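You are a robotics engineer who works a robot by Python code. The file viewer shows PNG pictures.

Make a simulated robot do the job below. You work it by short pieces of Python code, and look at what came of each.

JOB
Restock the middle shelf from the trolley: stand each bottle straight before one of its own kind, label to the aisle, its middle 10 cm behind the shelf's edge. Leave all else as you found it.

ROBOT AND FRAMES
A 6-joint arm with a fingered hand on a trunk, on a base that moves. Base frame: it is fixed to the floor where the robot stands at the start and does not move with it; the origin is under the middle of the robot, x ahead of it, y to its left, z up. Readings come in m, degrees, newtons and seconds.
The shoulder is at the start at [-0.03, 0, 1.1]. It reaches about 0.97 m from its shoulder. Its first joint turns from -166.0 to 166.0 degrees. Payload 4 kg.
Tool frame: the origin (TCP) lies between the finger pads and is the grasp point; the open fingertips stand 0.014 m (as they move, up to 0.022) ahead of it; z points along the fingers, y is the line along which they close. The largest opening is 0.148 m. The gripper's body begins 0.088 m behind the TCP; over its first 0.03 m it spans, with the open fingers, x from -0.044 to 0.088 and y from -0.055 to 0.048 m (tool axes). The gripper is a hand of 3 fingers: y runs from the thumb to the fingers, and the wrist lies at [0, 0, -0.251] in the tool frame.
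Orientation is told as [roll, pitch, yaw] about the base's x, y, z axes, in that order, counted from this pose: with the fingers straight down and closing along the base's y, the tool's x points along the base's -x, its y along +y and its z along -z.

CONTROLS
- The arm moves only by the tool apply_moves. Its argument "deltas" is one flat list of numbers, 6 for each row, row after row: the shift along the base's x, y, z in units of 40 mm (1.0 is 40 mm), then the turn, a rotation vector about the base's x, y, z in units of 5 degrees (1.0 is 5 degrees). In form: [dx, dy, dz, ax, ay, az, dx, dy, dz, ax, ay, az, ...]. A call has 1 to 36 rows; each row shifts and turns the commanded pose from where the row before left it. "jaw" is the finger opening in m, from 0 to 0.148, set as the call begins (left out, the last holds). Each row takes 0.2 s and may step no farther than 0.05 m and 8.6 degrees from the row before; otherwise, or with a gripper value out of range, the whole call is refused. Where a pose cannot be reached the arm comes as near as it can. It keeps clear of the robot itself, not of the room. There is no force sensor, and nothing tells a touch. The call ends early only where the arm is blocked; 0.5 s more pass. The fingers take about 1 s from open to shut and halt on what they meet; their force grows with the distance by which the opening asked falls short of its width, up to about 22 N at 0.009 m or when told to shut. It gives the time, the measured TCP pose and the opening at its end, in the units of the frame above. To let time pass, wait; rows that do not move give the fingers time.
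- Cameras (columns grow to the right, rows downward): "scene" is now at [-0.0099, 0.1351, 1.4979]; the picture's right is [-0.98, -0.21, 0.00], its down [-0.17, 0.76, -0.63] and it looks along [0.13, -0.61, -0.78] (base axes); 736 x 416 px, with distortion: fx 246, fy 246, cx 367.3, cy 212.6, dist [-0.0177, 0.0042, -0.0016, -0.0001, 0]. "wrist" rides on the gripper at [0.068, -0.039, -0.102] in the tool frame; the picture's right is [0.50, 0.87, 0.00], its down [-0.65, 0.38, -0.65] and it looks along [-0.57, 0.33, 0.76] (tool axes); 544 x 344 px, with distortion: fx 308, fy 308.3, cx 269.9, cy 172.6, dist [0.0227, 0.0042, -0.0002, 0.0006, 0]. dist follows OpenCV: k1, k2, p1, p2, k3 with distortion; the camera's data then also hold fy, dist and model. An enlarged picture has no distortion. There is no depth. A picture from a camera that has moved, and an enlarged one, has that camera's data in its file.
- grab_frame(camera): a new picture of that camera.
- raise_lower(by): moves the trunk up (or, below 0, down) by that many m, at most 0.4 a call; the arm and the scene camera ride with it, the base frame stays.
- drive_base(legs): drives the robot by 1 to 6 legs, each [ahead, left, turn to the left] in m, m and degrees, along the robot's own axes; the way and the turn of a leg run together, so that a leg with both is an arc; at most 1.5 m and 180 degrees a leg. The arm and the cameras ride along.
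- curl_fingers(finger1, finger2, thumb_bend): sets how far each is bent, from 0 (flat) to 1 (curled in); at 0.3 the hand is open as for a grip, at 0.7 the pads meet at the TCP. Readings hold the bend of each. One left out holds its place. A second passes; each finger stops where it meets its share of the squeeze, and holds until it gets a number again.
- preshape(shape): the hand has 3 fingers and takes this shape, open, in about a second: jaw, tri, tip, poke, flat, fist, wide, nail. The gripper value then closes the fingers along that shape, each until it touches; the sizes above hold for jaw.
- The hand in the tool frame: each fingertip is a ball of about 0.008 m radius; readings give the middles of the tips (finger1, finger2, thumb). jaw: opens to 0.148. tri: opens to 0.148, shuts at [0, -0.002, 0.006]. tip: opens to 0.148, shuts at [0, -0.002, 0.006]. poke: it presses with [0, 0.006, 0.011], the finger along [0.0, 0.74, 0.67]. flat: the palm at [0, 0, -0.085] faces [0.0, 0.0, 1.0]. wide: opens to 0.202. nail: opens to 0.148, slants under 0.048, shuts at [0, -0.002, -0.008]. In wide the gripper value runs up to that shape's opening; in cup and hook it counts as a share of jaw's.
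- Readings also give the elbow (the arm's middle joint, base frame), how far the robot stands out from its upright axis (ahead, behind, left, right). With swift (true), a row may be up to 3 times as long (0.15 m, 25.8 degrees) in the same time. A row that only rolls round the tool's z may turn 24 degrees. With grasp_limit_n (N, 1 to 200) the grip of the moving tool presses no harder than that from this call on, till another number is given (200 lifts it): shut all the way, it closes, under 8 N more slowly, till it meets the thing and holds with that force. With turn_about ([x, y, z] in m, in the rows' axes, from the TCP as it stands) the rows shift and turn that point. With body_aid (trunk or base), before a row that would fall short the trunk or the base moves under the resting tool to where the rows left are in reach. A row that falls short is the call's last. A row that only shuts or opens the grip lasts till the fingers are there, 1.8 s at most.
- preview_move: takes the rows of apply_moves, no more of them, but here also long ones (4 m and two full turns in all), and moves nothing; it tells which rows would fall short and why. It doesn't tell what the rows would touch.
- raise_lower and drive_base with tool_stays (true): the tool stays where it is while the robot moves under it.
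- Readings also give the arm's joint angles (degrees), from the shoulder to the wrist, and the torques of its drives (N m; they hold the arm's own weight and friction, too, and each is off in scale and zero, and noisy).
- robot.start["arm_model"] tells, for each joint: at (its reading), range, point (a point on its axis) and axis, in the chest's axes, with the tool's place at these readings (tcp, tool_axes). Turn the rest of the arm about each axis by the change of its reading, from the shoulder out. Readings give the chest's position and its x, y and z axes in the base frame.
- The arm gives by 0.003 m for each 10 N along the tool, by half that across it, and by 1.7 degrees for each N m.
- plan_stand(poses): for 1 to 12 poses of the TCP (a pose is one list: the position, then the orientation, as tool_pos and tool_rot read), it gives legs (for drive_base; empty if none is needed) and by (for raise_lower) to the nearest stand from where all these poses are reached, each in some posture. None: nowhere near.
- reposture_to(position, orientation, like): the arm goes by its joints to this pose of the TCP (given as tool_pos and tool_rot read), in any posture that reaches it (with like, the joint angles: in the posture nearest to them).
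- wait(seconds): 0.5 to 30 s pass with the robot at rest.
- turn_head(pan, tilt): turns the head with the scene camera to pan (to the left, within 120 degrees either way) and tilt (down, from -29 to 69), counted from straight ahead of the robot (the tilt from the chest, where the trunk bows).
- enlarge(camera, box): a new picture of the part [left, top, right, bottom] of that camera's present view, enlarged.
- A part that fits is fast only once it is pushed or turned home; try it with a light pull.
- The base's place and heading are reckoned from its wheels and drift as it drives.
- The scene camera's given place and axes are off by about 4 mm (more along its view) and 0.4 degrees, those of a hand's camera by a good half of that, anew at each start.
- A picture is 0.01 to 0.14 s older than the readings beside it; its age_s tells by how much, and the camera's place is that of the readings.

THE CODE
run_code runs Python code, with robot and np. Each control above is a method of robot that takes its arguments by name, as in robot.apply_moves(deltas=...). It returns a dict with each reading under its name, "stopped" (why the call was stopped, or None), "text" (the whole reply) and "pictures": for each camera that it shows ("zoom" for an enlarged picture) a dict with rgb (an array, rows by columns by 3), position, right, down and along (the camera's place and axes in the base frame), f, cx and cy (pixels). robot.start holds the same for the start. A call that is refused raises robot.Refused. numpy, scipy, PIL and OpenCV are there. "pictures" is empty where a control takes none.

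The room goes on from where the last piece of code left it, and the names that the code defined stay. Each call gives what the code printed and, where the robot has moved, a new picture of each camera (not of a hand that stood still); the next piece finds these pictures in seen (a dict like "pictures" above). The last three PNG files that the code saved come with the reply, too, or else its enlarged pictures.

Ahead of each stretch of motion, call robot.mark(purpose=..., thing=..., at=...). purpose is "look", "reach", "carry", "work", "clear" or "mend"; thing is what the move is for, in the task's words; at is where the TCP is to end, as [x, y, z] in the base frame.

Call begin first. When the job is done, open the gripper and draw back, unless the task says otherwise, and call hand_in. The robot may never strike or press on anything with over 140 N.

Request:
begin()

```text
The code runs in /workdir/runs/start0.
clock: 0.0
tool_pos: [0.3826, 0.1451, 1.2278]
tool_rot: [-0.1, 0.0, -0.1]
finger_gap: 0.1479
shape: jaw
bend: [0.3, 0.3, 0.3]
fingertips: [[0.0712, 0.0409, 0.0055], [-0.0711, 0.0414, 0.0058], [0.0002, -0.0822, 0.0058]]
joint angles: [-22.5, -0.1, 0.0, 85.8, -3.4, 86.1, -67.6]
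joint torques: [0.63, -11.76, -0.97, -6.3, -0.06, -0.09, -0.02]
elbow: [0.061, 0.0127, 1.4645]
trunk travel left (down, up): [-0.251, 0.065]
robot x, y, heading: [0.0016, -0.0021, 0.2]
stands out: [0.466, 0.292, 0.313, 0.26]
chest position: [-0.0612, 0.0003, 1.103]
chest axes: [[0.9882, 0.0, -0.1531], [0.0, 1.0, 0.0], [0.1531, 0.0, 0.9882]]
head pan, tilt: [-77.6, 51.2]
at 0 s; pictures: scene, wrist
```

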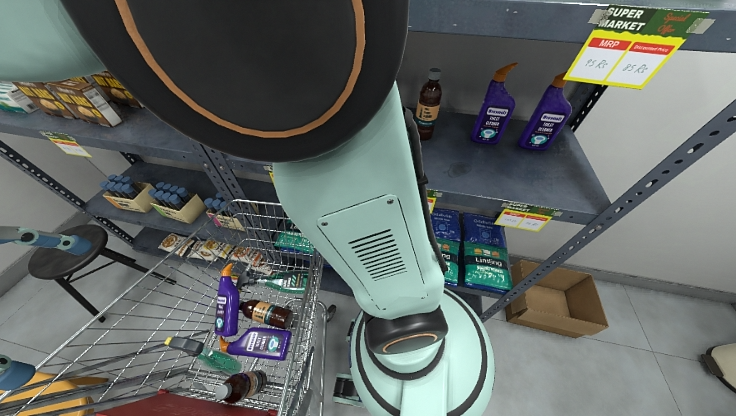

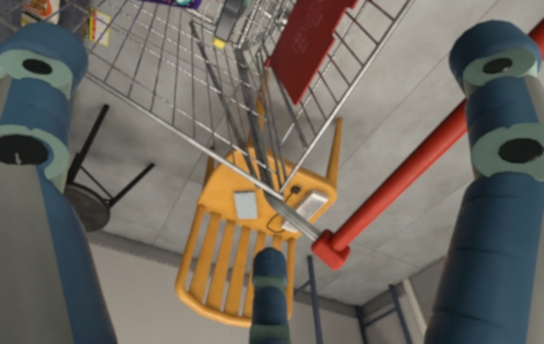

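```python
import json
s=robot.start
for k,v in s.items():
    if k not in('pictures','text'):
        print(k,v)
for c,p in s['pictures'].items():
    print(c,{k:(v if k!='rgb' else v.shape) for k,v in p.items()})
r=robot.enlarge(camera='scene',box=[150,230,350,416])
print(r['text'])
r=robot.enlarge(camera='scene',box=[390,30,630,240])
```

```text
stopped None
clock 0.0
tool_pos [0.3826, 0.1451, 1.2278]
tool_rot [-0.1, 0.0, -0.1]
finger_gap 0.1479
shape jaw
bend [0.3, 0.3, 0.3]
fingertips [[0.0712, 0.0409, 0.0055], [-0.0711, 0.0414, 0.0058], [0.0002, -0.0822, 0.0058]]
joint angles [-22.5, -0.1, 0.0, 85.8, -3.4, 86.1, -67.6]
joint torques [0.63, -11.76, -0.97, -6.3, -0.06, -0.09, -0.02]
elbow [0.061, 0.0127, 1.4645]
trunk travel left (down, up) [-0.251, 0.065]
robot x, y, heading [0.0016, -0.0021, 0.2]
stands out [0.466, 0.292, 0.313, 0.26]
chest position [-0.0612, 0.0003, 1.103]
chest axes [[0.9882, 0.0, -0.1531], [0.0, 1.0, 0.0], [0.1531, 0.0, 0.9882]]
head pan, tilt [-77.6, 51.2]
arm_model {'at': [-22.46, -0.06, 0.0, 85.79, -3.37, 86.1, -67.56], 'range': [[-164.0, 164.0], [-84.0, 118.0], [0.0, 0.0], [2.0, 147.0], [-164.0, 164.0], [-115.0, 115.0], [-172.0, 172.0]], 'point': [[0.03, 0.0, -0.1675], [0.03, 0.0, 0.0], [0.0299, 0.0, 0.1123], [0.0648, 0.0144, 0.3744], [0.1641, 0.0554, 0.4206], [0.3807, 0.145, 0.4381], [0.3914, 0.145, 0.3689]], 'axis': [[0.0, 0.0, -1.0], [-0.3821, 0.9241, 0.0], [0.0, 0.0, 0.0], [-0.3821, 0.9241, 0.0], [0.9216, 0.381, 0.0744], [-0.3774, 0.9242, -0.0587], [0.1535, -0.0001, -0.9881]], 'slides': [False, False, False, False, False, False, False], 'tcp': [0.4192, 0.145, 0.1904], 'tool_axes': [[-0.9881, -0.0002, -0.1535], [-0.0002, 1.0, -0.0001], [0.1535, -0.0001, -0.9881]]}
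scene {'position': array([-0.0099,  0.1351,  1.4979]), 'right': array([-0.9768, -0.2143,  0.    ]), 'down': array([-0.1669,  0.7607, -0.6272]), 'along': array([ 0.1344, -0.6127, -0.7788]), 'f': 246.0, 'cx': 367.3, 'cy': 212.6, 'fy': 246.0, 'dist': array([-0.0177,  0.0042, -0.0016, -0.0001,  0.    ]), 'model': 'radial', 'age_s': 0.026, 'rgb': (416, 736, 3)}
wrist {'position': array([0.3146, 0.1069, 1.3313]), 'right': array([-5.007e-01,  8.656e-01,  8.000e-04]), 'down': array([0.6555, 0.3785, 0.6535]), 'along': array([ 0.5653,  0.3277, -0.7569]), 'f': 308.0, 'cx': 269.9, 'cy': 172.6, 'fy': 308.3, 'dist': array([ 0.0227,  0.0042, -0.0002,  0.0006,  0.    ]), 'model': 'radial', 'age_s': 0.02, 'rgb': (344, 544, 3)}
2.18 times; it has an f, cx and cy of its own
at 0 s; pictures: 002_zoom.png, 003_zoom.png
```

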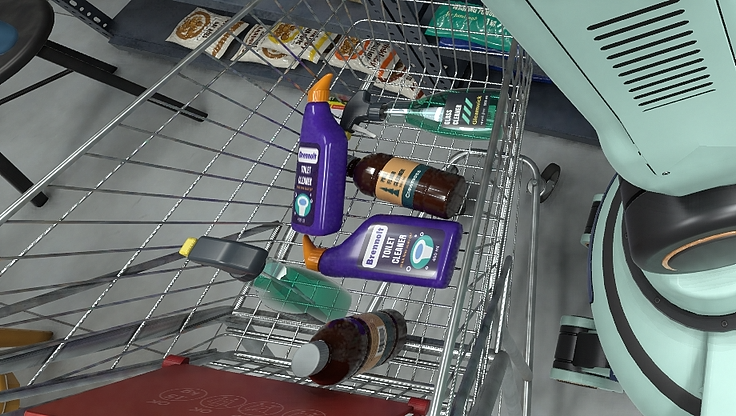

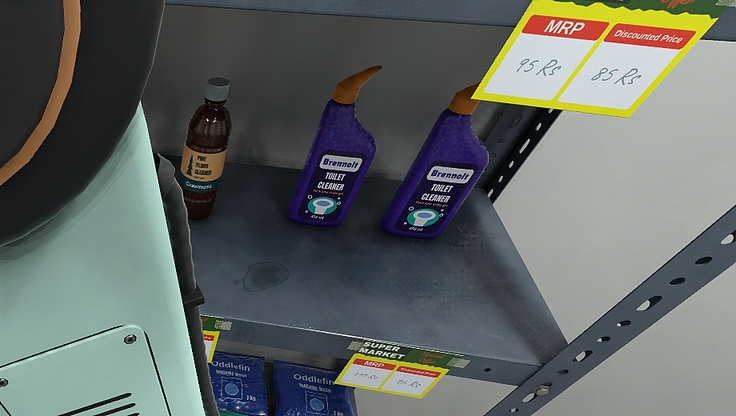

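```python
import cv2
from PIL import Image
from scipy.spatial.transform import Rotation as Rot
S0=robot.start['pictures']
def save(name,img): Image.fromarray(img).save(name)
z1=robot.enlarge(camera='scene',box=[195,255,325,340])['pictures']['zoom']
z2=robot.enlarge(camera='scene',box=[160,325,310,410])['pictures']['zoom']
print({k:v for k,v in z1.items() if k!='rgb'})
print({k:v for k,v in z2.items() if k!='rgb'})
import os; print(os.listdir('.'))
```

```text
{'position': array([-0.0099,  0.1351,  1.4979]), 'right': array([-0.9768, -0.2143,  0.    ]), 'down': array([-0.1669,  0.7607, -0.6272]), 'along': array([ 0.1344, -0.6127, -0.7788]), 'f': 1179.0, 'cx': 887.6, 'cy': -203.9, 'age_s': 0.026}
{'position': array([-0.0099,  0.1351,  1.4979]), 'right': array([-0.9768, -0.2143,  0.    ]), 'down': array([-0.1669,  0.7607, -0.6272]), 'along': array([ 0.1344, -0.6127, -0.7788]), 'f': 1154.6, 'cx': 998.9, 'cy': -531.1, 'age_s': 0.026}
['now.json', '.link', '.new', '.mark', '.shown', 'printed.txt', 'pics']
at 0 s; pictures: 004_zoom.png, 005_zoom.png
```

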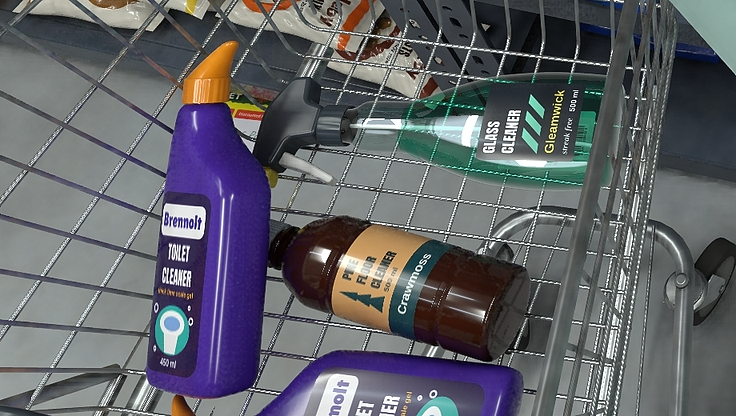

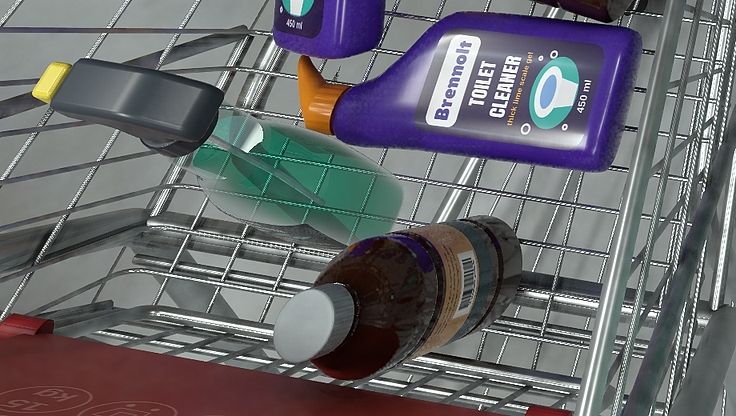

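```python
P={}
P['s0']=S0['scene']; P['w0']=S0['wrist']; P['z1']=z1; P['z2']=z2
def und(p,uv):
    uv=np.asarray(uv,float).reshape(-1,2)
    K=np.array([[p['f'],0,p['cx']],[0,p.get('fy',p['f']),p['cy']],[0,0,1]])
    d=np.asarray(p.get('dist',np.zeros(5)),float)
    return cv2.undistortPoints(uv.reshape(-1,1,2),K,d).reshape(-1,2)
def ray(p,uv):
    n=und(p,uv)[0]
    d=np.array(p['along'])+n[0]*np.array(p['right'])+n[1]*np.array(p['down'])
    return np.array(p['position'],float),d/np.linalg.norm(d)
def proj(p,X):
    X=np.asarray(X,float).reshape(-1,3)-np.array(p['position'])
    c=np.stack([X@p['right'],X@p['down'],X@p['along']],1)
    K=np.array([[p['f'],0,p['cx']],[0,p.get('fy',p['f']),p['cy']],[0,0,1]])
    d=np.asarray(p.get('dist',np.zeros(5)),float)
    uv,_=cv2.projectPoints(c,np.zeros(3),np.zeros(3),K,d)
    return uv.reshape(-1,2)
def onplane(p,uv,axis,val):
    o,d=ray(p,uv); t=(val-o[axis])/d[axis]; return o+t*d
def tri(*obs):
    A=np.zeros((3,3));b=np.zeros(3);R=[]
    for p,uv in obs:
        o,d=ray(p,uv);M=np.eye(3)-np.outer(d,d);A+=M;b+=M@o;R.append((o,M))
    X=np.linalg.solve(A,b)
    return np.round(X,4),np.round([np.linalg.norm(M@(X-o)) for o,M in R],4)
def show(r):
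    for k in ['stopped','clock','tool_pos','tool_rot','finger_gap','bend','joint angles','joint torques','elbow','robot x, y, heading','trunk travel left (down, up)','chest position','head pan, tilt']:
        if k in r: print(k,r[k])
robot.mark(purpose='look',thing='bottles in the trolley',at=[0.3826,0.1451,1.2278])
r=robot.turn_head(pan=-15,tilt=58)
show(r)
P['s1']=robot.grab_frame(camera='scene')['pictures']['scene']
print({k:v for k,v in P['s1'].items() if k!='rgb'})
```

```text
stopped None
clock 1.7
tool_pos [0.3826, 0.1451, 1.2278]
tool_rot [-0.1, 0.0, -0.1]
finger_gap 0.1479
bend [0.3, 0.3, 0.3]
joint angles [-22.5, -0.1, 0.0, 85.8, -3.4, 86.1, -67.6]
joint torques [0.36, -11.63, -1.19, -6.86, -0.05, -0.04, -0.05]
elbow [0.061, 0.0127, 1.4645]
robot x, y, heading [0.0016, -0.0021, 0.2]
trunk travel left (down, up) [-0.251, 0.065]
chest position [-0.0612, 0.0003, 1.103]
head pan, tilt [-15.1, 58.1]
{'position': array([0.0407, 0.1919, 1.4891]), 'right': array([-0.2605, -0.9655,  0.    ]), 'down': array([-0.8193,  0.221 , -0.5291]), 'along': array([ 0.5108, -0.1378, -0.8486]), 'f': 246.0, 'cx': 367.3, 'cy': 212.6, 'fy': 246.0, 'dist': array([-0.0177,  0.0042, -0.0016, -0.0001,  0.    ]), 'model': 'radial', 'age_s': 0.025}
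at 2 s; pictures: scene, wrist
```

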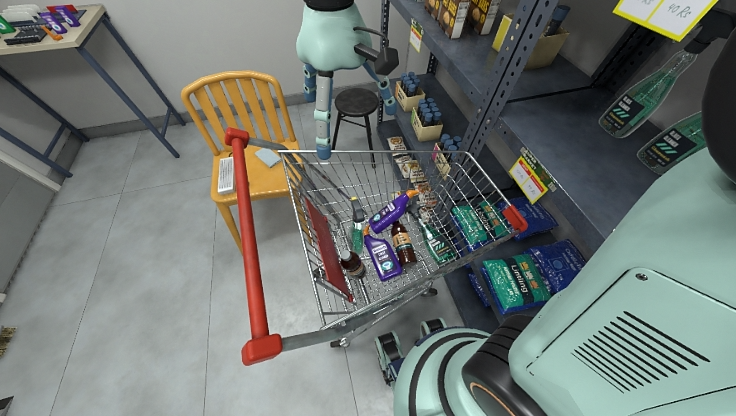

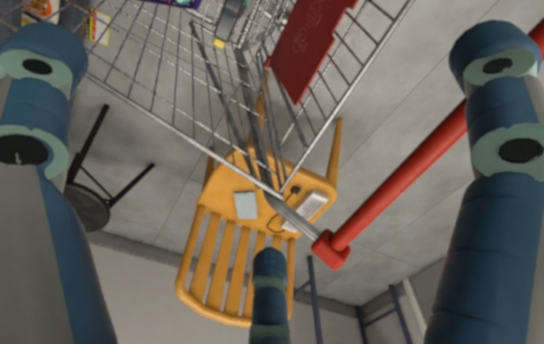

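```python
P['z3']=robot.enlarge(camera='scene',box=[315,180,485,290])['pictures']['zoom']
P['z4']=robot.enlarge(camera='scene',box=[220,115,560,375])['pictures']['zoom']
P['z5']=robot.enlarge(camera='scene',box=[460,20,736,240])['pictures']['zoom']
for k in ['z3','z4','z5']: print({kk:v for kk,v in P[k].items() if kk in('f','cx','cy')},P[k]['rgb'].shape)
```

```text
{'f': 924.9, 'cx': 243.7, 'cy': 122.5} (416, 736, 3)
{'f': 387.8, 'cx': 331.2, 'cy': 154.9} (416, 736, 3)
{'f': 457.4, 'cx': 22.7, 'cy': 362.2} (416, 736, 3)
at 2 s; pictures: 009_zoom.png, 010_zoom.png, 011_zoom.png
```

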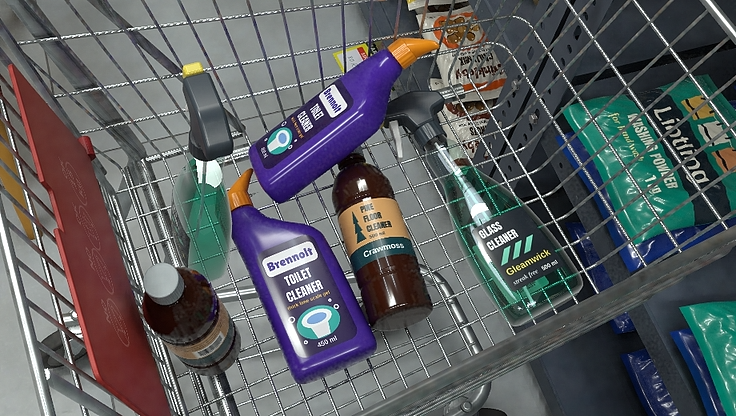

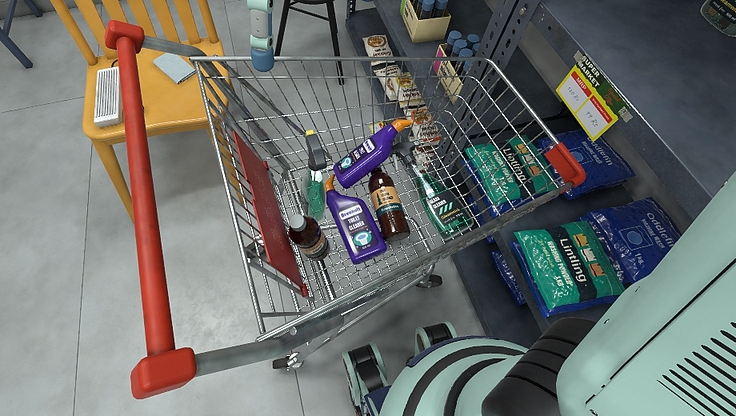

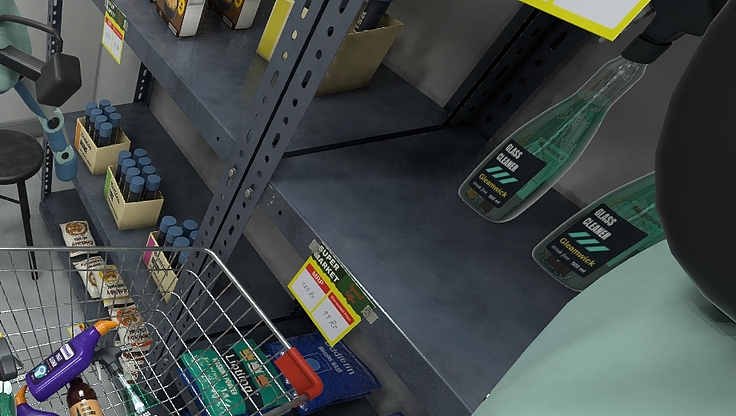

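```python
print('pine cap',tri((P['z2'],(303,325)),(P['z3'],(162,280))))
print('nozzle',tri((P['z2'],(50,82)),(P['z3'],(192,70))))
print('nozzle w',tri((P['z2'],(50,82)),(P['z3'],(192,70)),(P['w0'],(218,44))))
print('A brennolt',tri((P['z2'],(452,80)),(P['z3'],(289,258))))
print('A bowl',tri((P['z2'],(549,92)),(P['z3'],(317,319))))
print('A tip',tri((P['z2'],(303,57)),(P['z3'],(251,170))))
print('B tip',tri((P['z1'],(232,44)),(P['z3'],(437,44))))
print('B brenn',tri((P['z1'],(183,222)),(P['z3'],(333,102))))
print('B bowl',tri((P['z1'],(172,325)),(P['z3'],(283,139))))
print('pine tree',tri((P['z1'],(365,298)),(P['z3'],(357,228))))
print('gleam',tri((P['z1'],(555,122)),(P['z3'],(532,263))))
```

```text
pine cap (array([0.3399, 0.1813, 0.7742]), array([0.0012, 0.0012]))
nozzle (array([0.4973, 0.1152, 0.8344]), array([0.0007, 0.0007]))
nozzle w (array([0.4947, 0.1167, 0.8385]), array([0.0014, 0.0014, 0.0024]))
A brennolt (array([0.4001, 0.0471, 0.6055]), array([0.0014, 0.0014]))
A bowl (array([0.327 , 0.0406, 0.6153]), array([0.0013, 0.0013]))
A tip (array([0.518 , 0.0551, 0.5913]), array([0.0012, 0.0012]))
B tip (array([ 0.5536, -0.1577,  0.7021]), array([0.0019, 0.0019]))
B brenn (array([ 0.5321, -0.038 ,  0.6712]), array([0.001, 0.001]))
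B bowl (array([0.5179, 0.0202, 0.6426]), array([0.0014, 0.0014]))
pine tree (array([ 0.4102, -0.0293,  0.615 ]), array([0.0012, 0.0012]))
gleam (array([ 0.3064, -0.1619,  0.6747]), array([0.002, 0.002]))
at 2 s; pictures: none, as the robot has not moved
```

```python
print(sorted(os.listdir('pics')))
im=Image.open('pics/003_zoom.png'); print(im.info)
def big(p,box,sc,name,pts=None):
    l,t,r_,b=box
    img=cv2.resize(p['rgb'][t:b,l:r_],None,fx=sc,fy=sc,interpolation=cv2.INTER_CUBIC)
    save(name,img)
big(P['s0'],(380,0,736,340),3,'a.png')
big(P['s0'],(0,150,360,416),3,'b.png')
```

```text
['000_scene.json', '000_scene.png', '000_wrist.json', '000_wrist.png', '001_scene.json', '001_scene.png', '001_wrist.json', '001_wrist.png', '002_zoom.json', '002_zoom.png', '003_zoom.json', '003_zoom.png', '004_zoom.json', '004_zoom.png', '005_zoom.json', '005_zoom.png', '007_scene.json', '007_scene.png', '008_scene.json', '008_scene.png', '008_wrist.json', '008_wrist.png', '009_zoom.json', '009_zoom.png', '010_zoom.json', '010_zoom.png', '011_zoom.json', '011_zoom.png']
{}
at 2 s; pictures: a.png, b.png
```

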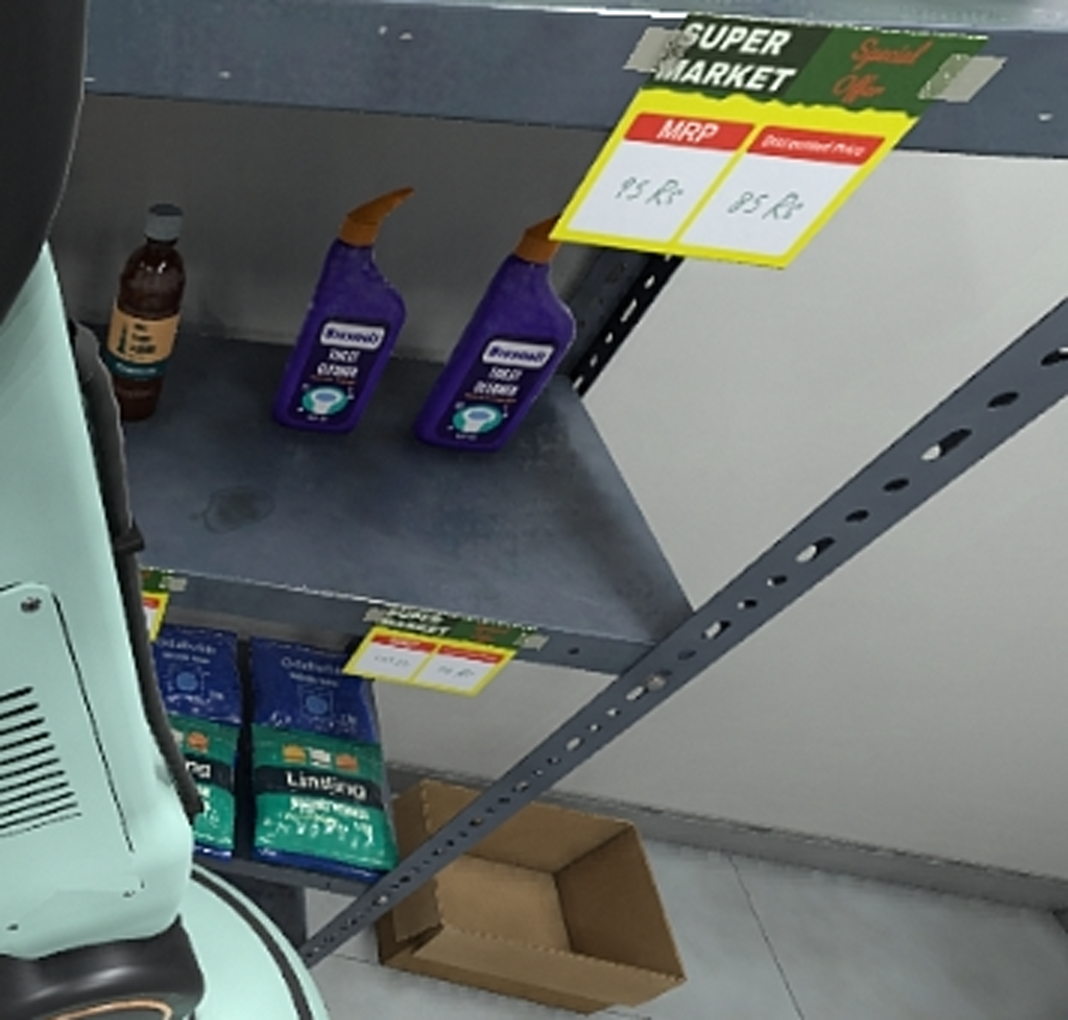

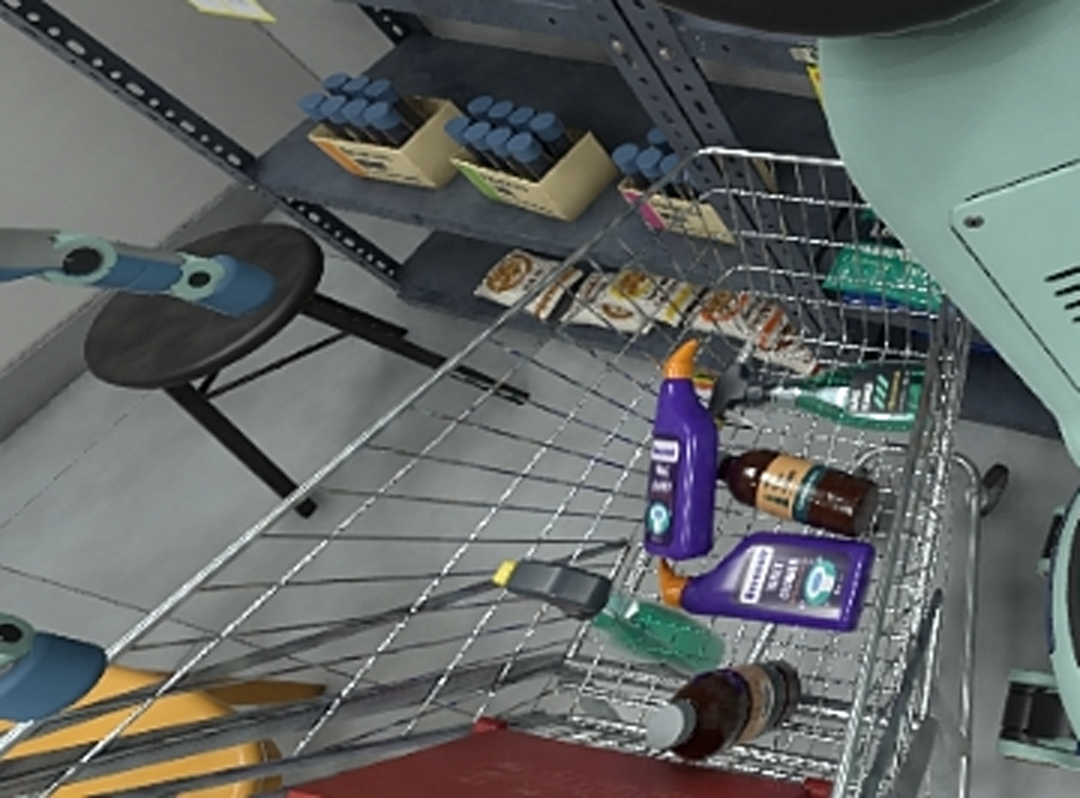

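```python
def load(n):
    j=json.load(open(f'pics/{n}.json')); j={k:(np.array(v) if isinstance(v,list) else v) for k,v in j.items()}
    j['rgb']=np.array(Image.open(f'pics/{n}.png').convert('RGB')); return j
P['z0a']=load('002_zoom'); P['z0b']=load('003_zoom')
print({k:v for k,v in P['z0b'].items() if k!='rgb'})
def bp(u,v,l,t,sc): return ((u+0.5)/sc-0.5+l,(v+0.5)/sc-0.5+t)
print('far front rim',tri((P['s0'],bp(705,152,0,150,3)),(P['z4'],(489,58))))
print('far rear rim',tri((P['w0'],(283,198)),(P['z4'],(192,58))))
print('handle far',tri((P['w0'],(331,248)),(P['z4'],(123,35))))
print('bolt1',tri((P['s0'],bp(665,50,0,150,3)),(P['z5'],(248,193))))
print('bolt2',tri((P['s0'],bp(618,47,0,150,3)),(P['z5'],(232,172))))
print('flap corner',tri((P['w0'],(298,105)),(P['z3'],(10,65))))
for z in (0.88,0.92,0.96):
    print(z,[np.round(onplane(P['z4'],uv,2,z),3) for uv in [(192,58),(489,58),(580,178),(262,338)]])
for z in (0.85,0.9,0.95):
    print(z,'edge',[np.round(onplane(p,uv,2,z),3) for p,uv in [(P['z5'],(272,183)),(P['z5'],(470,412)),(P['z0b'],(203,315)),(P['z0b'],(540,366))]])
```

```text
{'position': array([-0.0099,  0.1351,  1.4979]), 'right': array([-0.9768, -0.2143,  0.    ]), 'down': array([-0.1669,  0.7607, -0.6272]), 'along': array([ 0.1344, -0.6127, -0.7788]), 'f': 480.0, 'cx': 85.3, 'cy': 360.6, 'age_s': 0.026}
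far front rim (array([ 0.6138, -0.3602,  0.8095]), array([0.0041, 0.0041]))
far rear rim (array([0.6051, 0.2991, 0.9896]), array([0.0002, 0.0002]))
handle far (array([0.6154, 0.3901, 1.0492]), array([0.0037, 0.0037]))
bolt1 (array([ 0.6101, -0.3853,  0.9488]), array([0.0016, 0.0016]))
bolt2 (array([ 0.645 , -0.3625,  0.969 ]), array([0.0011, 0.0011]))
flap corner (array([0.4923, 0.2594, 0.9038]), array([0.0015, 0.0015]))
0.88 [array([0.729, 0.322, 0.88 ]), array([ 0.559, -0.306,  0.88 ]), array([ 0.245, -0.323,  0.88 ]), array([0.135, 0.269, 0.88 ])]
0.92 [array([0.683, 0.314, 0.92 ]), array([ 0.525, -0.274,  0.92 ]), array([ 0.231, -0.289,  0.92 ]), array([0.129, 0.264, 0.92 ])]
0.96 [array([0.638, 0.305, 0.96 ]), array([ 0.491, -0.241,  0.96 ]), array([ 0.218, -0.255,  0.96 ]), array([0.123, 0.259, 0.96 ])]
0.85 edge [array([ 0.728, -0.556,  0.85 ]), array([ 0.158, -0.554,  0.85 ]), array([-0.09 , -0.529,  0.85 ]), array([-0.664, -0.53 ,  0.85 ])]
0.9 edge [array([ 0.674, -0.498,  0.9  ]), array([ 0.149, -0.496,  0.9  ]), array([-0.084, -0.478,  0.9  ]), array([-0.613, -0.479,  0.9  ])]
0.95 edge [array([ 0.621, -0.439,  0.95 ]), array([ 0.14 , -0.437,  0.95 ]), array([-0.078, -0.427,  0.95 ]), array([-0.563, -0.428,  0.95 ])]
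at 2 s; pictures: none, as the robot has not moved
```

```python
for z in (0.98,1.0,1.02):
    print(z,'edge',[np.round(onplane(p,uv,2,z),3) for p,uv in [(P['z5'],(272,183)),(P['z5'],(470,412)),(P['z0b'],(203,315)),(P['z0b'],(540,366))]])
z=1.0
print('toilet1 base',[np.round(onplane(P['z0b'],uv,2,z),3) for uv in [(291,221),(337,227)]])
print('toilet2 base',[np.round(onplane(P['z0b'],uv,2,z),3) for uv in [(385,233),(437,239)]])
print('pine base',[np.round(onplane(P['z0b'],uv,2,z),3) for uv in [(197,220)]])
print('glass1',[np.round(onplane(P['z5'],uv,2,z),3) for uv in [(460,195),(497,222)]])
print('glass2',[np.round(onplane(P['z5'],uv,2,z),3) for uv in [(533,256),(575,290)]])
print('back',[np.round(onplane(P['z0b'],uv,2,z),3) for uv in [(485,190),(230,163)]])
print('upper lip',[np.round(onplane(P['s0'],bp(u,v,380,0,3),1,-0.377),3) for u,v in [(90,92),(610,125),(1060,158),(620,10),(1060,40),(552,237),(783,267),(690,15),(985,38)]])
print('upper tag s1',[np.round(onplane(P['z5'],uv,1,-0.377),3) for uv in [(611,40),(520,0)]])
print('toilet tip',onplane(P['z0b'],(381,67),1,-0.66),'pine cap',onplane(P['z0b'],(217,82),1,-0.66))
```

```text
0.98 edge [array([ 0.588, -0.404,  0.98 ]), array([ 0.134, -0.402,  0.98 ]), array([-0.074, -0.396,  0.98 ]), array([-0.532, -0.397,  0.98 ])]
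1.0 edge [array([ 0.567, -0.381,  1.   ]), array([ 0.131, -0.379,  1.   ]), array([-0.072, -0.375,  1.   ]), array([-0.512, -0.376,  1.   ])]
1.02 edge [array([ 0.545, -0.357,  1.02 ]), array([ 0.127, -0.356,  1.02 ]), array([-0.069, -0.355,  1.02 ]), array([-0.492, -0.356,  1.02 ])]
toilet1 base [array([-0.207, -0.638,  1.   ]), array([-0.283, -0.637,  1.   ])]
toilet2 base [array([-0.361, -0.637,  1.   ]), array([-0.443, -0.638,  1.   ])]
pine base [array([-0.047, -0.606,  1.   ])]
glass1 [array([ 0.46, -0.66,  1.  ]), array([ 0.391, -0.668,  1.   ])]
glass2 [array([ 0.317, -0.661,  1.   ]), array([ 0.249, -0.664,  1.   ])]
back [array([-0.565, -0.816,  1.   ]), array([-0.097, -0.812,  1.   ])]
upper lip [array([ 0.028, -0.377,  1.367]), array([-0.246, -0.377,  1.369]), array([-0.449, -0.377,  1.367]), array([-0.222, -0.377,  1.415]), array([-0.405, -0.377,  1.41 ]), array([-0.249, -0.377,  1.313]), array([-0.374, -0.377,  1.309]), array([-0.253, -0.377,  1.414]), array([-0.377, -0.377,  1.41 ])]
upper tag s1 [array([ 0.32 , -0.377,  1.313]), array([ 0.407, -0.377,  1.31 ])]
toilet tip [-0.2499141  -0.66        1.23823837] pine cap [-0.03614419 -0.66        1.20160942]
at 2 s; pictures: none, as the robot has not moved
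```

```python
AM=robot.start['arm_model']
q0=np.array(AM['at']); QR=np.array(AM['range']); AP=np.array(AM['point']); AA=np.array(AM['axis'])
TCP0=np.array(AM['tcp']); TA0=np.array(AM['tool_axes']).T
u,_,vt=np.linalg.svd(TA0); TA0=u@vt
def rotv(a,ang):
    a=a/np.linalg.norm(a);K=np.array([[0,-a[2],a[1]],[a[2],0,-a[0]],[-a[1],a[0],0]])
    return np.eye(3)+np.sin(ang)*K+(1-np.cos(ang))*K@K
CH=(np.array(robot.start['chest position']),np.array(robot.start['chest axes']).T)
def fk(q,ch=None,full=False):
    ch=ch or CH
    R=ch[1].copy();t=ch[0].copy();pts=[];axs=[]
    for i in range(7):
        pts.append(R@AP[i]+t);axs.append(R@AA[i])
        if i==2: continue
        Ri=rotv(AA[i],np.radians(q[i]-q0[i]))
        t=t+R@(AP[i]-Ri@AP[i]);R=R@Ri
    if full: return R@TCP0+t,R@TA0,np.array(pts),np.array(axs)
    return R@TCP0+t,R@TA0
R0=np.diag([-1.,1,-1])
def rpy2R(rpy): return Rot.from_euler('xyz',rpy,degrees=True).as_matrix()@R0
def R2rpy(R): return Rot.from_matrix(R@R0.T).as_euler('xyz',degrees=True)
IDX=[0,1,3,4,5,6]
def ik(p,R,q,ch=None,it=60):
    q=np.array(q,float)
    for _ in range(it):
        x,Rc,pts,axs=fk(q,ch,True)
        e=np.r_[p-x,Rot.from_matrix(R@Rc.T).as_rotvec()*0.3]
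        if np.linalg.norm(e)<1e-5: break
        J=np.array([np.r_[np.cross(axs[i],x-pts[i]),axs[i]*0.3] for i in IDX]).T
        dq=np.linalg.solve(J.T@J+1e-5*np.eye(6),J.T@e)
        dq*=min(1,0.3/max(1e-9,np.abs(dq).max()))
        q[IDX]+=np.degrees(dq); q=np.clip(q,QR[:,0],QR[:,1])
    return q,np.linalg.norm(e)
print(fk(q0,full=True)); print(rpy2R(robot.start['tool_rot']))
P['z6']=robot.enlarge(camera='scene',box=[235,260,515,416])['pictures']['zoom']
P['z7']=robot.enlarge(camera='scene',box=[325,235,405,290])['pictures']['zoom']
P['z8']=robot.enlarge(camera='scene',box=[330,185,430,255])['pictures']['zoom']
```

```text
(array([0.38220368, 0.1453    , 1.22697376]), array([[-9.99989319e-01, -2.06458361e-04,  4.10616497e-04],
       [-2.06495077e-04,  9.99999975e-01, -8.40586557e-05],
       [-4.10599132e-04, -8.41425481e-05, -9.99989337e-01]]), array([[-5.71982500e-02,  3.00000000e-04,  9.32883500e-01],
       [-3.15540000e-02,  3.00000000e-04,  1.09840700e+00],
       [-1.44596900e-02,  3.00000000e-04,  1.20939717e+00],
       [ 6.01560000e-02,  1.47000000e-02,  1.46306120e+00],
       [ 1.65357480e-01,  5.57000000e-02,  1.49351321e+00],
       [ 3.82080850e-01,  1.45300000e-01,  1.47764525e+00],
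       [ 3.82060070e-01,  1.45300000e-01,  1.40762364e+00]]), array([[-1.5310000e-01,  0.0000000e+00, -9.8820000e-01],
       [-3.7759122e-01,  9.2410000e-01,  5.8499510e-02],
       [ 0.0000000e+00,  0.0000000e+00,  0.0000000e+00],
       [-3.7759122e-01,  9.2410000e-01,  5.8499510e-02],
       [ 9.2211576e-01,  3.8100000e-01, -6.7574880e-02],
       [-3.8193365e-01,  9.2420000e-01, -2.2740000e-04],
       [ 4.1059000e-04, -1.0000000e-04, -9.9994127e-01]]))
[[-9.99998477e-01  1.74532571e-03 -3.04617110e-06]
 [ 1.74532837e-03  9.99996954e-01 -1.74532571e-03]
 [ 2.11758237e-22 -1.74532837e-03 -9.99998477e-01]]
at 2 s; pictures: 012_zoom.png, 013_zoom.png, 014_zoom.png
```

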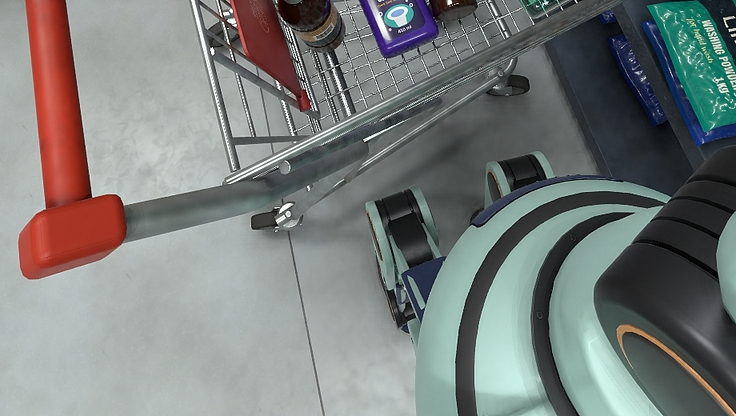

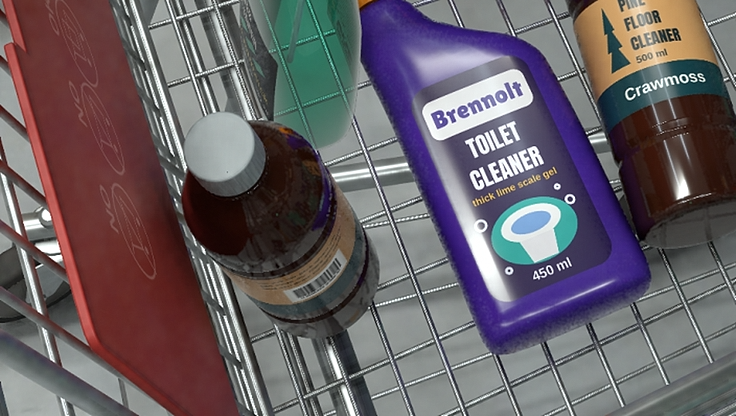

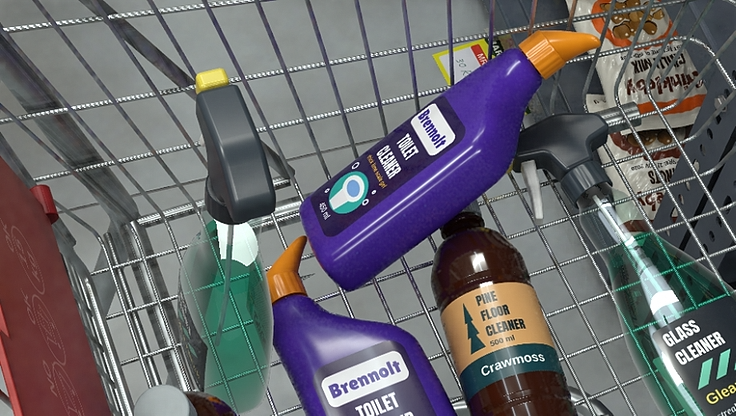

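```python
p=P['z6']
for nm,uv,zs in [('rear wheel',(275,220),(0.05,0.12)),('front wheel',(508,86),(0.05,0.12)),('frame',(380,160),(0.15,0.2)),('robot wheel L front',(393,195),(0.07,0.12)),('robot wheel R front',(515,155),(0.07,0.12)),('robot shell',(470,225),(0.25,0.35)),('handle end',(75,235),(1.03,1.07)),('handle corner',(35,278),(1.03,1.07)),('rim near rear',(228,180),(0.97,1.0)),('rim',(610,10),(0.85,0.9))]:
    print(nm,[np.round(onplane(p,uv,2,z),3) for z in zs])
print('rear wheel s0?',)
big(P['s0'],(260,220,520,416),4,'a.png')
big(P['s1'],(270,0,430,170),5,'b.png')
```

```text
rear wheel [array([0.169, 0.307, 0.05 ]), array([0.162, 0.302, 0.12 ])]
front wheel [array([ 0.291, -0.244,  0.05 ]), array([ 0.279, -0.223,  0.12 ])]
frame [array([0.208, 0.081, 0.15 ]), array([0.201, 0.085, 0.2  ])]
robot wheel L front [array([0.149, 0.068, 0.07 ]), array([0.145, 0.072, 0.12 ])]
robot wheel R front [array([ 0.154, -0.198,  0.07 ]), array([ 0.15 , -0.184,  0.12 ])]
robot shell [array([ 0.056, -0.03 ,  0.25 ]), array([ 0.055, -0.012,  0.35 ])]
handle end [array([0.106, 0.352, 1.03 ]), array([0.1  , 0.338, 1.07 ])]
handle corner [array([0.089, 0.377, 1.03 ]), array([0.085, 0.361, 1.07 ])]
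rim near rear [array([0.122, 0.262, 0.97 ]), array([0.117, 0.258, 1.   ])]
rim [array([ 0.197, -0.135,  0.85 ]), array([ 0.185, -0.11 ,  0.9  ])]
rear wheel s0?
at 2 s; pictures: a.png, b.png
```

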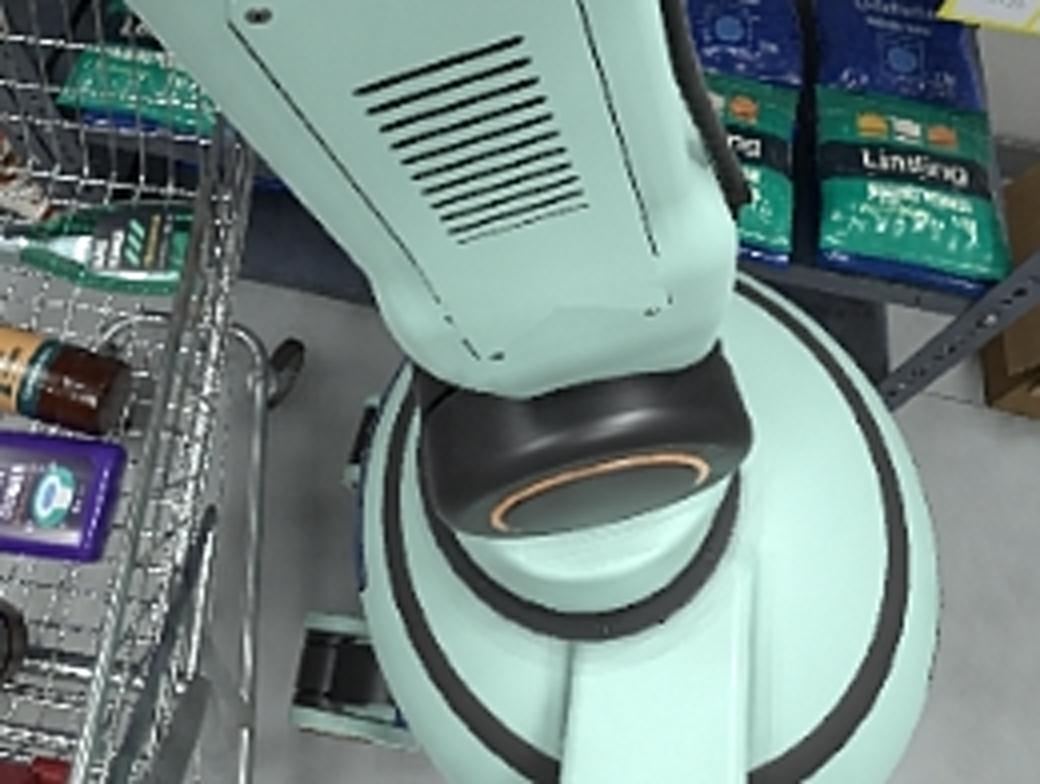

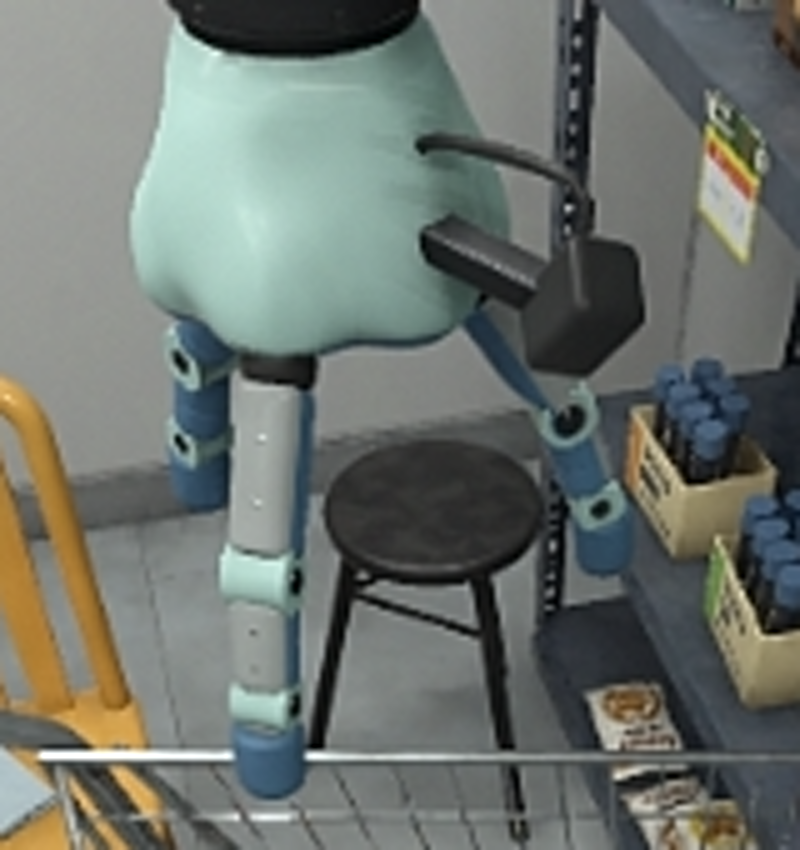

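```python
def chest_at(bx,by,h,ch=CH):
    Rz=Rot.from_euler('z',h,degrees=True).as_matrix()
    return (Rz@ch[0]+np.array([bx,by,0]),Rz@ch[1])
def frame(z,x):
    z=np.array(z,float);z/=np.linalg.norm(z);x=np.array(x,float);x=x-z*(x@z);x/=np.linalg.norm(x)
    return np.stack([x,np.cross(z,x),z],1)
np.set_printoptions(precision=3,suppress=True,linewidth=160)
for bx,by,h in [(-0.05,0.18,0),(-0.06,0.24,0),(-0.06,0.22,-30)]:
    ch=chest_at(bx,by,h); print('base',bx,by,h)
    for nm,p_,R_ in [('A',(0.36,0.04,0.59),frame((0,0,-1),(1,0.1,0))),('glass',(0.35,-0.17,0.62),frame((0,0,-1),(1,0.3,0))),('B',(0.52,0.0,0.63),frame((0,-0.3,-1),(0.1,-1,0))),('spray top',(0.44,0.11,0.8),frame((0,0,-1),(1,0,0))),('side',(0.38,0.1,0.66),frame((0,1,-0.5),(0,0,1)))]:
        q,e=ik(np.array(p_),R_,[20+h,70,0,70,0,40,90],ch,200); print('  ',nm,q.round(0),round(e,4),fk(q,ch,True)[2][3])
    for x in (0.425,0.28,0.12,-0.04,-0.245,-0.40):
        for y in (-0.478,-0.32):
            j1=np.degrees(np.arctan2(by-y-0.25,x-bx))+h
            q,e=ik(np.array([x,y,1.09]),frame((0,-1,0),(0,0,1)),[j1,40,0,110,0,-50,90],ch,200); print('  ',x,y,q.round(0),round(e,4),fk(q,ch,True)[2][3])
```

```text
base -0.05 0.18 0
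   A [16. 64.  0. 98. 15. 10. 54.] 0.0 [0.273 0.08  1.175]
   glass [37. 67.  0. 80. 12. 26. 26.] 0.0 [ 0.218 -0.037  1.164]
   B [ 10.  71.   0.  63. -26.  36. 172.] 0.0696 [0.289 0.118 1.125]
   spray top [ 8. 40.  0. 98.  2. 33. 81.] 0.0 [0.221 0.145 1.319]
   side [ 31.  81.   0.  67.  54.  81. -71.] 0.0 [ 0.24  -0.013  1.07 ]
   0.425 -0.478 [ 39.  53.   0.  64.  70. -56.  43.] 0.0 [ 0.195 -0.023  1.252]
   0.425 -0.32 [ 26.  40.   0.  90.  72. -70.  52.] 0.0 [0.198 0.06  1.32 ]
   0.28 -0.478 [ 49.  40.   0.  95.  51. -58.  65.] 0.0 [ 0.135 -0.022  1.33 ]
   0.28 -0.32 [ 35.  28.   0. 117.  60. -71.  70.] 0.0 [0.137 0.06  1.38 ]
   0.12 -0.478 [ 64.  33.   0. 114.  30. -61.  83.] 0.0 [ 0.066 -0.031  1.372]
   0.12 -0.32 [ 51.  21.   0. 140.  40. -75.  86.] 0.0 [0.075 0.048 1.414]
   -0.04 -0.478 [ 84.  32.   0. 123.   7. -66.  96.] 0.0 [-0.012 -0.05   1.388]
   -0.04 -0.32 [ 80.  21.   0. 147.  10. -82.  98.] 0.0448 [-0.002  0.015  1.427]
   -0.245 -0.478 [111.  39.   0. 118. -23. -68. 108.] 0.0 [-0.136 -0.066  1.378]
   -0.245 -0.32 [123.  30.   0. 144. -33. -84. 102.] 0.0 [-0.152 -0.004  1.419]
   -0.4 -0.478 [128.  48.   0. 101. -42. -66. 119.] 0.0 [-0.231 -0.061  1.345]
   -0.4 -0.32 [141.  40.   0. 124. -53. -80. 112.] 0.0 [-0.248  0.013  1.392]
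base -0.06 0.24 0
   A [22. 66.  0. 92. 13. 15. 49.] 0.0 [0.253 0.104 1.165]
   glass [41. 72.  0. 66. 10. 35. 24.] 0.0 [ 0.195 -0.002  1.132]
   B [ 15.  75.   0.  55. -22.  39. 172.] 0.0236 [0.273 0.146 1.103]
   spray top [14. 42.  0. 93.  4. 36. 74.] 0.0 [0.214 0.174 1.307]
   side [ 35.  86.   0.  53.  50.  88. -65.] 0.0 [0.21  0.023 1.037]
   0.425 -0.478 [ 42.  63.   0.  44.  75. -50.  31.] 0.0 [0.185 0.003 1.192]
   0.425 -0.32 [ 31.  45.   0.  80.  71. -65.  48.] 0.0 [0.192 0.089 1.294]
   0.28 -0.478 [ 52.  47.   0.  81.  52. -52.  60.] 0.0 [0.126 0.006 1.297]
   0.28 -0.32 [ 40.  33.   0. 108.  57. -66.  67.] 0.0 [0.131 0.089 1.361]
   0.12 -0.478 [ 66.  39.   0. 102.  30. -55.  80.] 0.0 [ 0.057 -0.001  1.346]
   0.12 -0.32 [ 56.  25.   0. 130.  37. -70.  84.] 0.0 [0.066 0.079 1.4  ]
   -0.04 -0.478 [ 84.  37.   0. 111.   7. -59.  95.] 0.0 [-0.021 -0.016  1.365]
   -0.04 -0.32 [ 80.  25.   0. 141.  10. -76.  96.] 0.0 [-0.011  0.053  1.414]
   -0.245 -0.478 [108.  43.   0. 107. -20. -61. 109.] 0.0 [-0.139 -0.03   1.356]
   -0.245 -0.32 [116.  32.   0. 135. -26. -79. 104.] 0.0 [-0.146  0.033  1.407]
   -0.4 -0.478 [123.  52.   0.  91. -39. -60. 121.] 0.0 [-0.233 -0.028  1.321]
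   -0.4 -0.32 [134.  42.   0. 118. -46. -76. 113.] 0.0 [-0.244  0.043  1.38 ]
base -0.06 0.22 -30
   A [-6. 65.  0. 93. -4. 14. 64.] 0.0 [0.25  0.084 1.168]
   glass [12. 70.  0. 68.  3. 34. 28.] 0.0 [ 0.191 -0.014  1.138]
   B [-14.  74.   0.  57. -29.  39. 172.] 0.0463 [0.274 0.133 1.109]
   spray top [-17.  41.   0.  95.  -4.  35.  80.] 0.0 [0.213 0.154 1.31 ]
   side [  7.  84.   0.  55.  46.  86. -65.] 0.0 [0.209 0.011 1.043]
   0.425 -0.478 [ 12.  60.   0.  47.  70. -52.  33.] 0.0 [ 0.183 -0.004  1.202]
   0.425 -0.32 [  1.  43.   0.  81.  68. -68.  48.] 0.0 [0.186 0.073 1.299]
   0.28 -0.478 [ 22.  43.   0.  83.  50. -54.  59.] 0.0 [ 0.118 -0.004  1.302]
   0.28 -0.32 [ 10.  30.   0. 110.  55. -70.  66.] 0.0 [0.121 0.072 1.365]
   0.12 -0.478 [ 36.  35.   0. 103.  29. -56.  78.] 0.0 [ 0.048 -0.009  1.351]
   0.12 -0.32 [ 26.  22.   0. 131.  36. -72.  82.] 0.0 [0.053 0.066 1.403]
   -0.04 -0.478 [ 54.  33.   0. 112.   7. -59.  94.] 0.0 [-0.027 -0.019  1.368]
   -0.04 -0.32 [ 51.  20.   0. 142.   9. -77.  95.] 0.0 [-0.019  0.048  1.417]
   -0.245 -0.478 [ 79.  38.   0. 107. -21. -62. 109.] 0.0 [-0.136 -0.033  1.357]
   -0.245 -0.32 [ 87.  28.   0. 136. -27. -79. 105.] 0.0 [-0.14   0.028  1.407]
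   -0.4 -0.478 [ 94.  48.   0.  91. -39. -61. 122.] 0.0 [-0.227 -0.033  1.321]
   -0.4 -0.32 [105.  38.   0. 118. -46. -77. 115.] 0.0 [-0.235  0.033  1.379]
at 2 s; pictures: none, as the robot has not moved
```

```python
P['z9']=robot.enlarge(camera='scene',box=[395,195,475,275])['pictures']['zoom']
P['z10']=robot.enlarge(camera='scene',box=[345,215,435,285])['pictures']['zoom']
P['z11']=robot.enlarge(camera='scene',box=[590,40,720,180])['pictures']['zoom']
for uv0,uv1 in [((299,718),(393,195))]:
    print(tri((P['s0'],bp(*uv0,260,220,4)),(P['z6'],(368,203))))
```

```text
(array([0.129, 0.133, 0.27 ]), array([0.005, 0.005]))
at 2 s; pictures: 015_zoom.png, 016_zoom.png, 017_zoom.png
```

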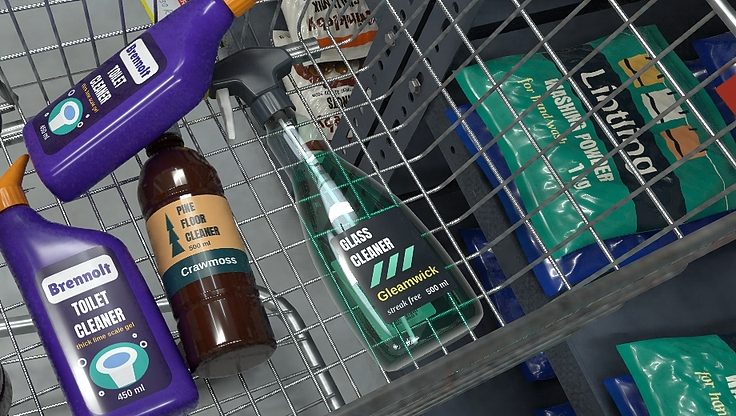

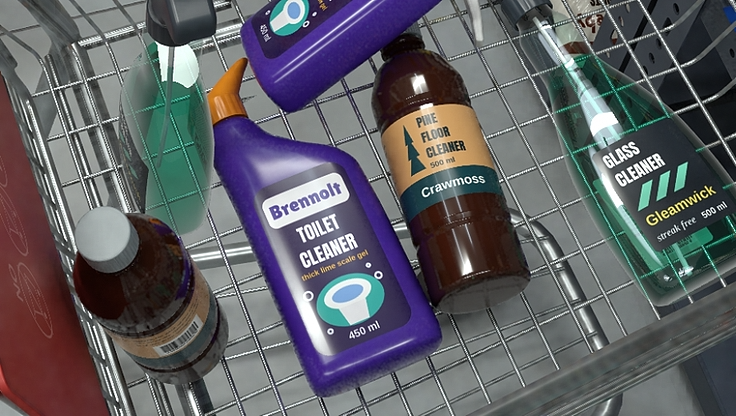

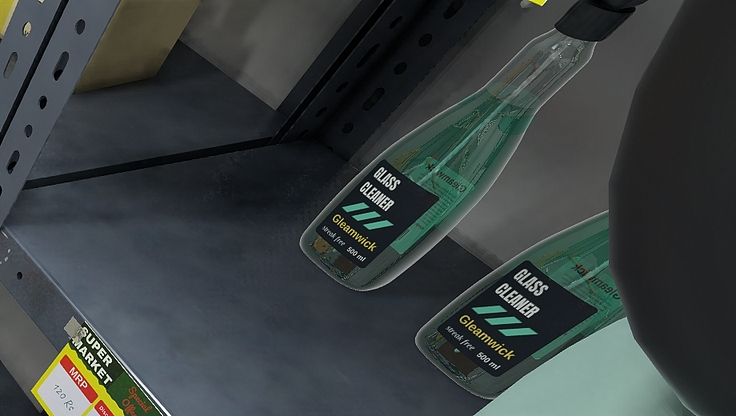

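```python
robot.mark(purpose='reach',thing='top toilet cleaner bottle in the trolley',at=[0.3826,0.1451,1.2278])
r=robot.drive_base(legs=[[-0.055,0.21,0]],tool_stays=True)
show(r); print(r['text'][:600])
```

```text
stopped stopped in leg 1: the robot was blocked; the commanded pose is now the measured one
clock 6.8
tool_pos [0.3817, 0.1466, 1.2295]
tool_rot [-0.1, 0.0, -0.1]
finger_gap 0.1479
bend [0.3, 0.3, 0.3]
joint angles [-12.4, -0.6, 0.0, 85.9, -1.9, 86.0, -77.6]
joint torques [0.77, -11.84, -0.86, -6.46, -0.07, -0.05, -0.02]
elbow [0.0426, 0.0712, 1.4651]
robot x, y, heading [-0.0166, 0.0653, 0.1]
trunk travel left (down, up) [-0.251, 0.065]
chest position [-0.0767, 0.0634, 1.1037]
head pan, tilt [-15.1, 58.1]
clock: 6.8
tool_pos: [0.3817, 0.1466, 1.2295]
tool_rot: [-0.1, 0.0, -0.1]
finger_gap: 0.1479
shape: jaw
bend: [0.3, 0.3, 0.3]
fingertips: [[0.0712, 0.0409, 0.0055], [-0.0711, 0.0414, 0.0058], [0.0002, -0.0822, 0.0058]]
joint angles: [-12.4, -0.6, 0.0, 85.9, -1.9, 86.0, -77.6]
joint torques: [0.77, -11.84, -0.86, -6.46, -0.07, -0.05, -0.02]
elbow: [0.0426, 0.0712, 1.4651]
trunk travel left (down, up): [-0.251, 0.065]
robot x, y, heading: [-0.0166, 0.0653, 0.1]
stands out: [0.482, 0.292, 0.348, 0.26]
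chest position: [-0.0767, 0.0634, 1.1037]
chest axes: [[0.9882, 0.0003, -0.1531], [-0.0003, 1.0,
at 7 s; pictures: scene, wrist
```

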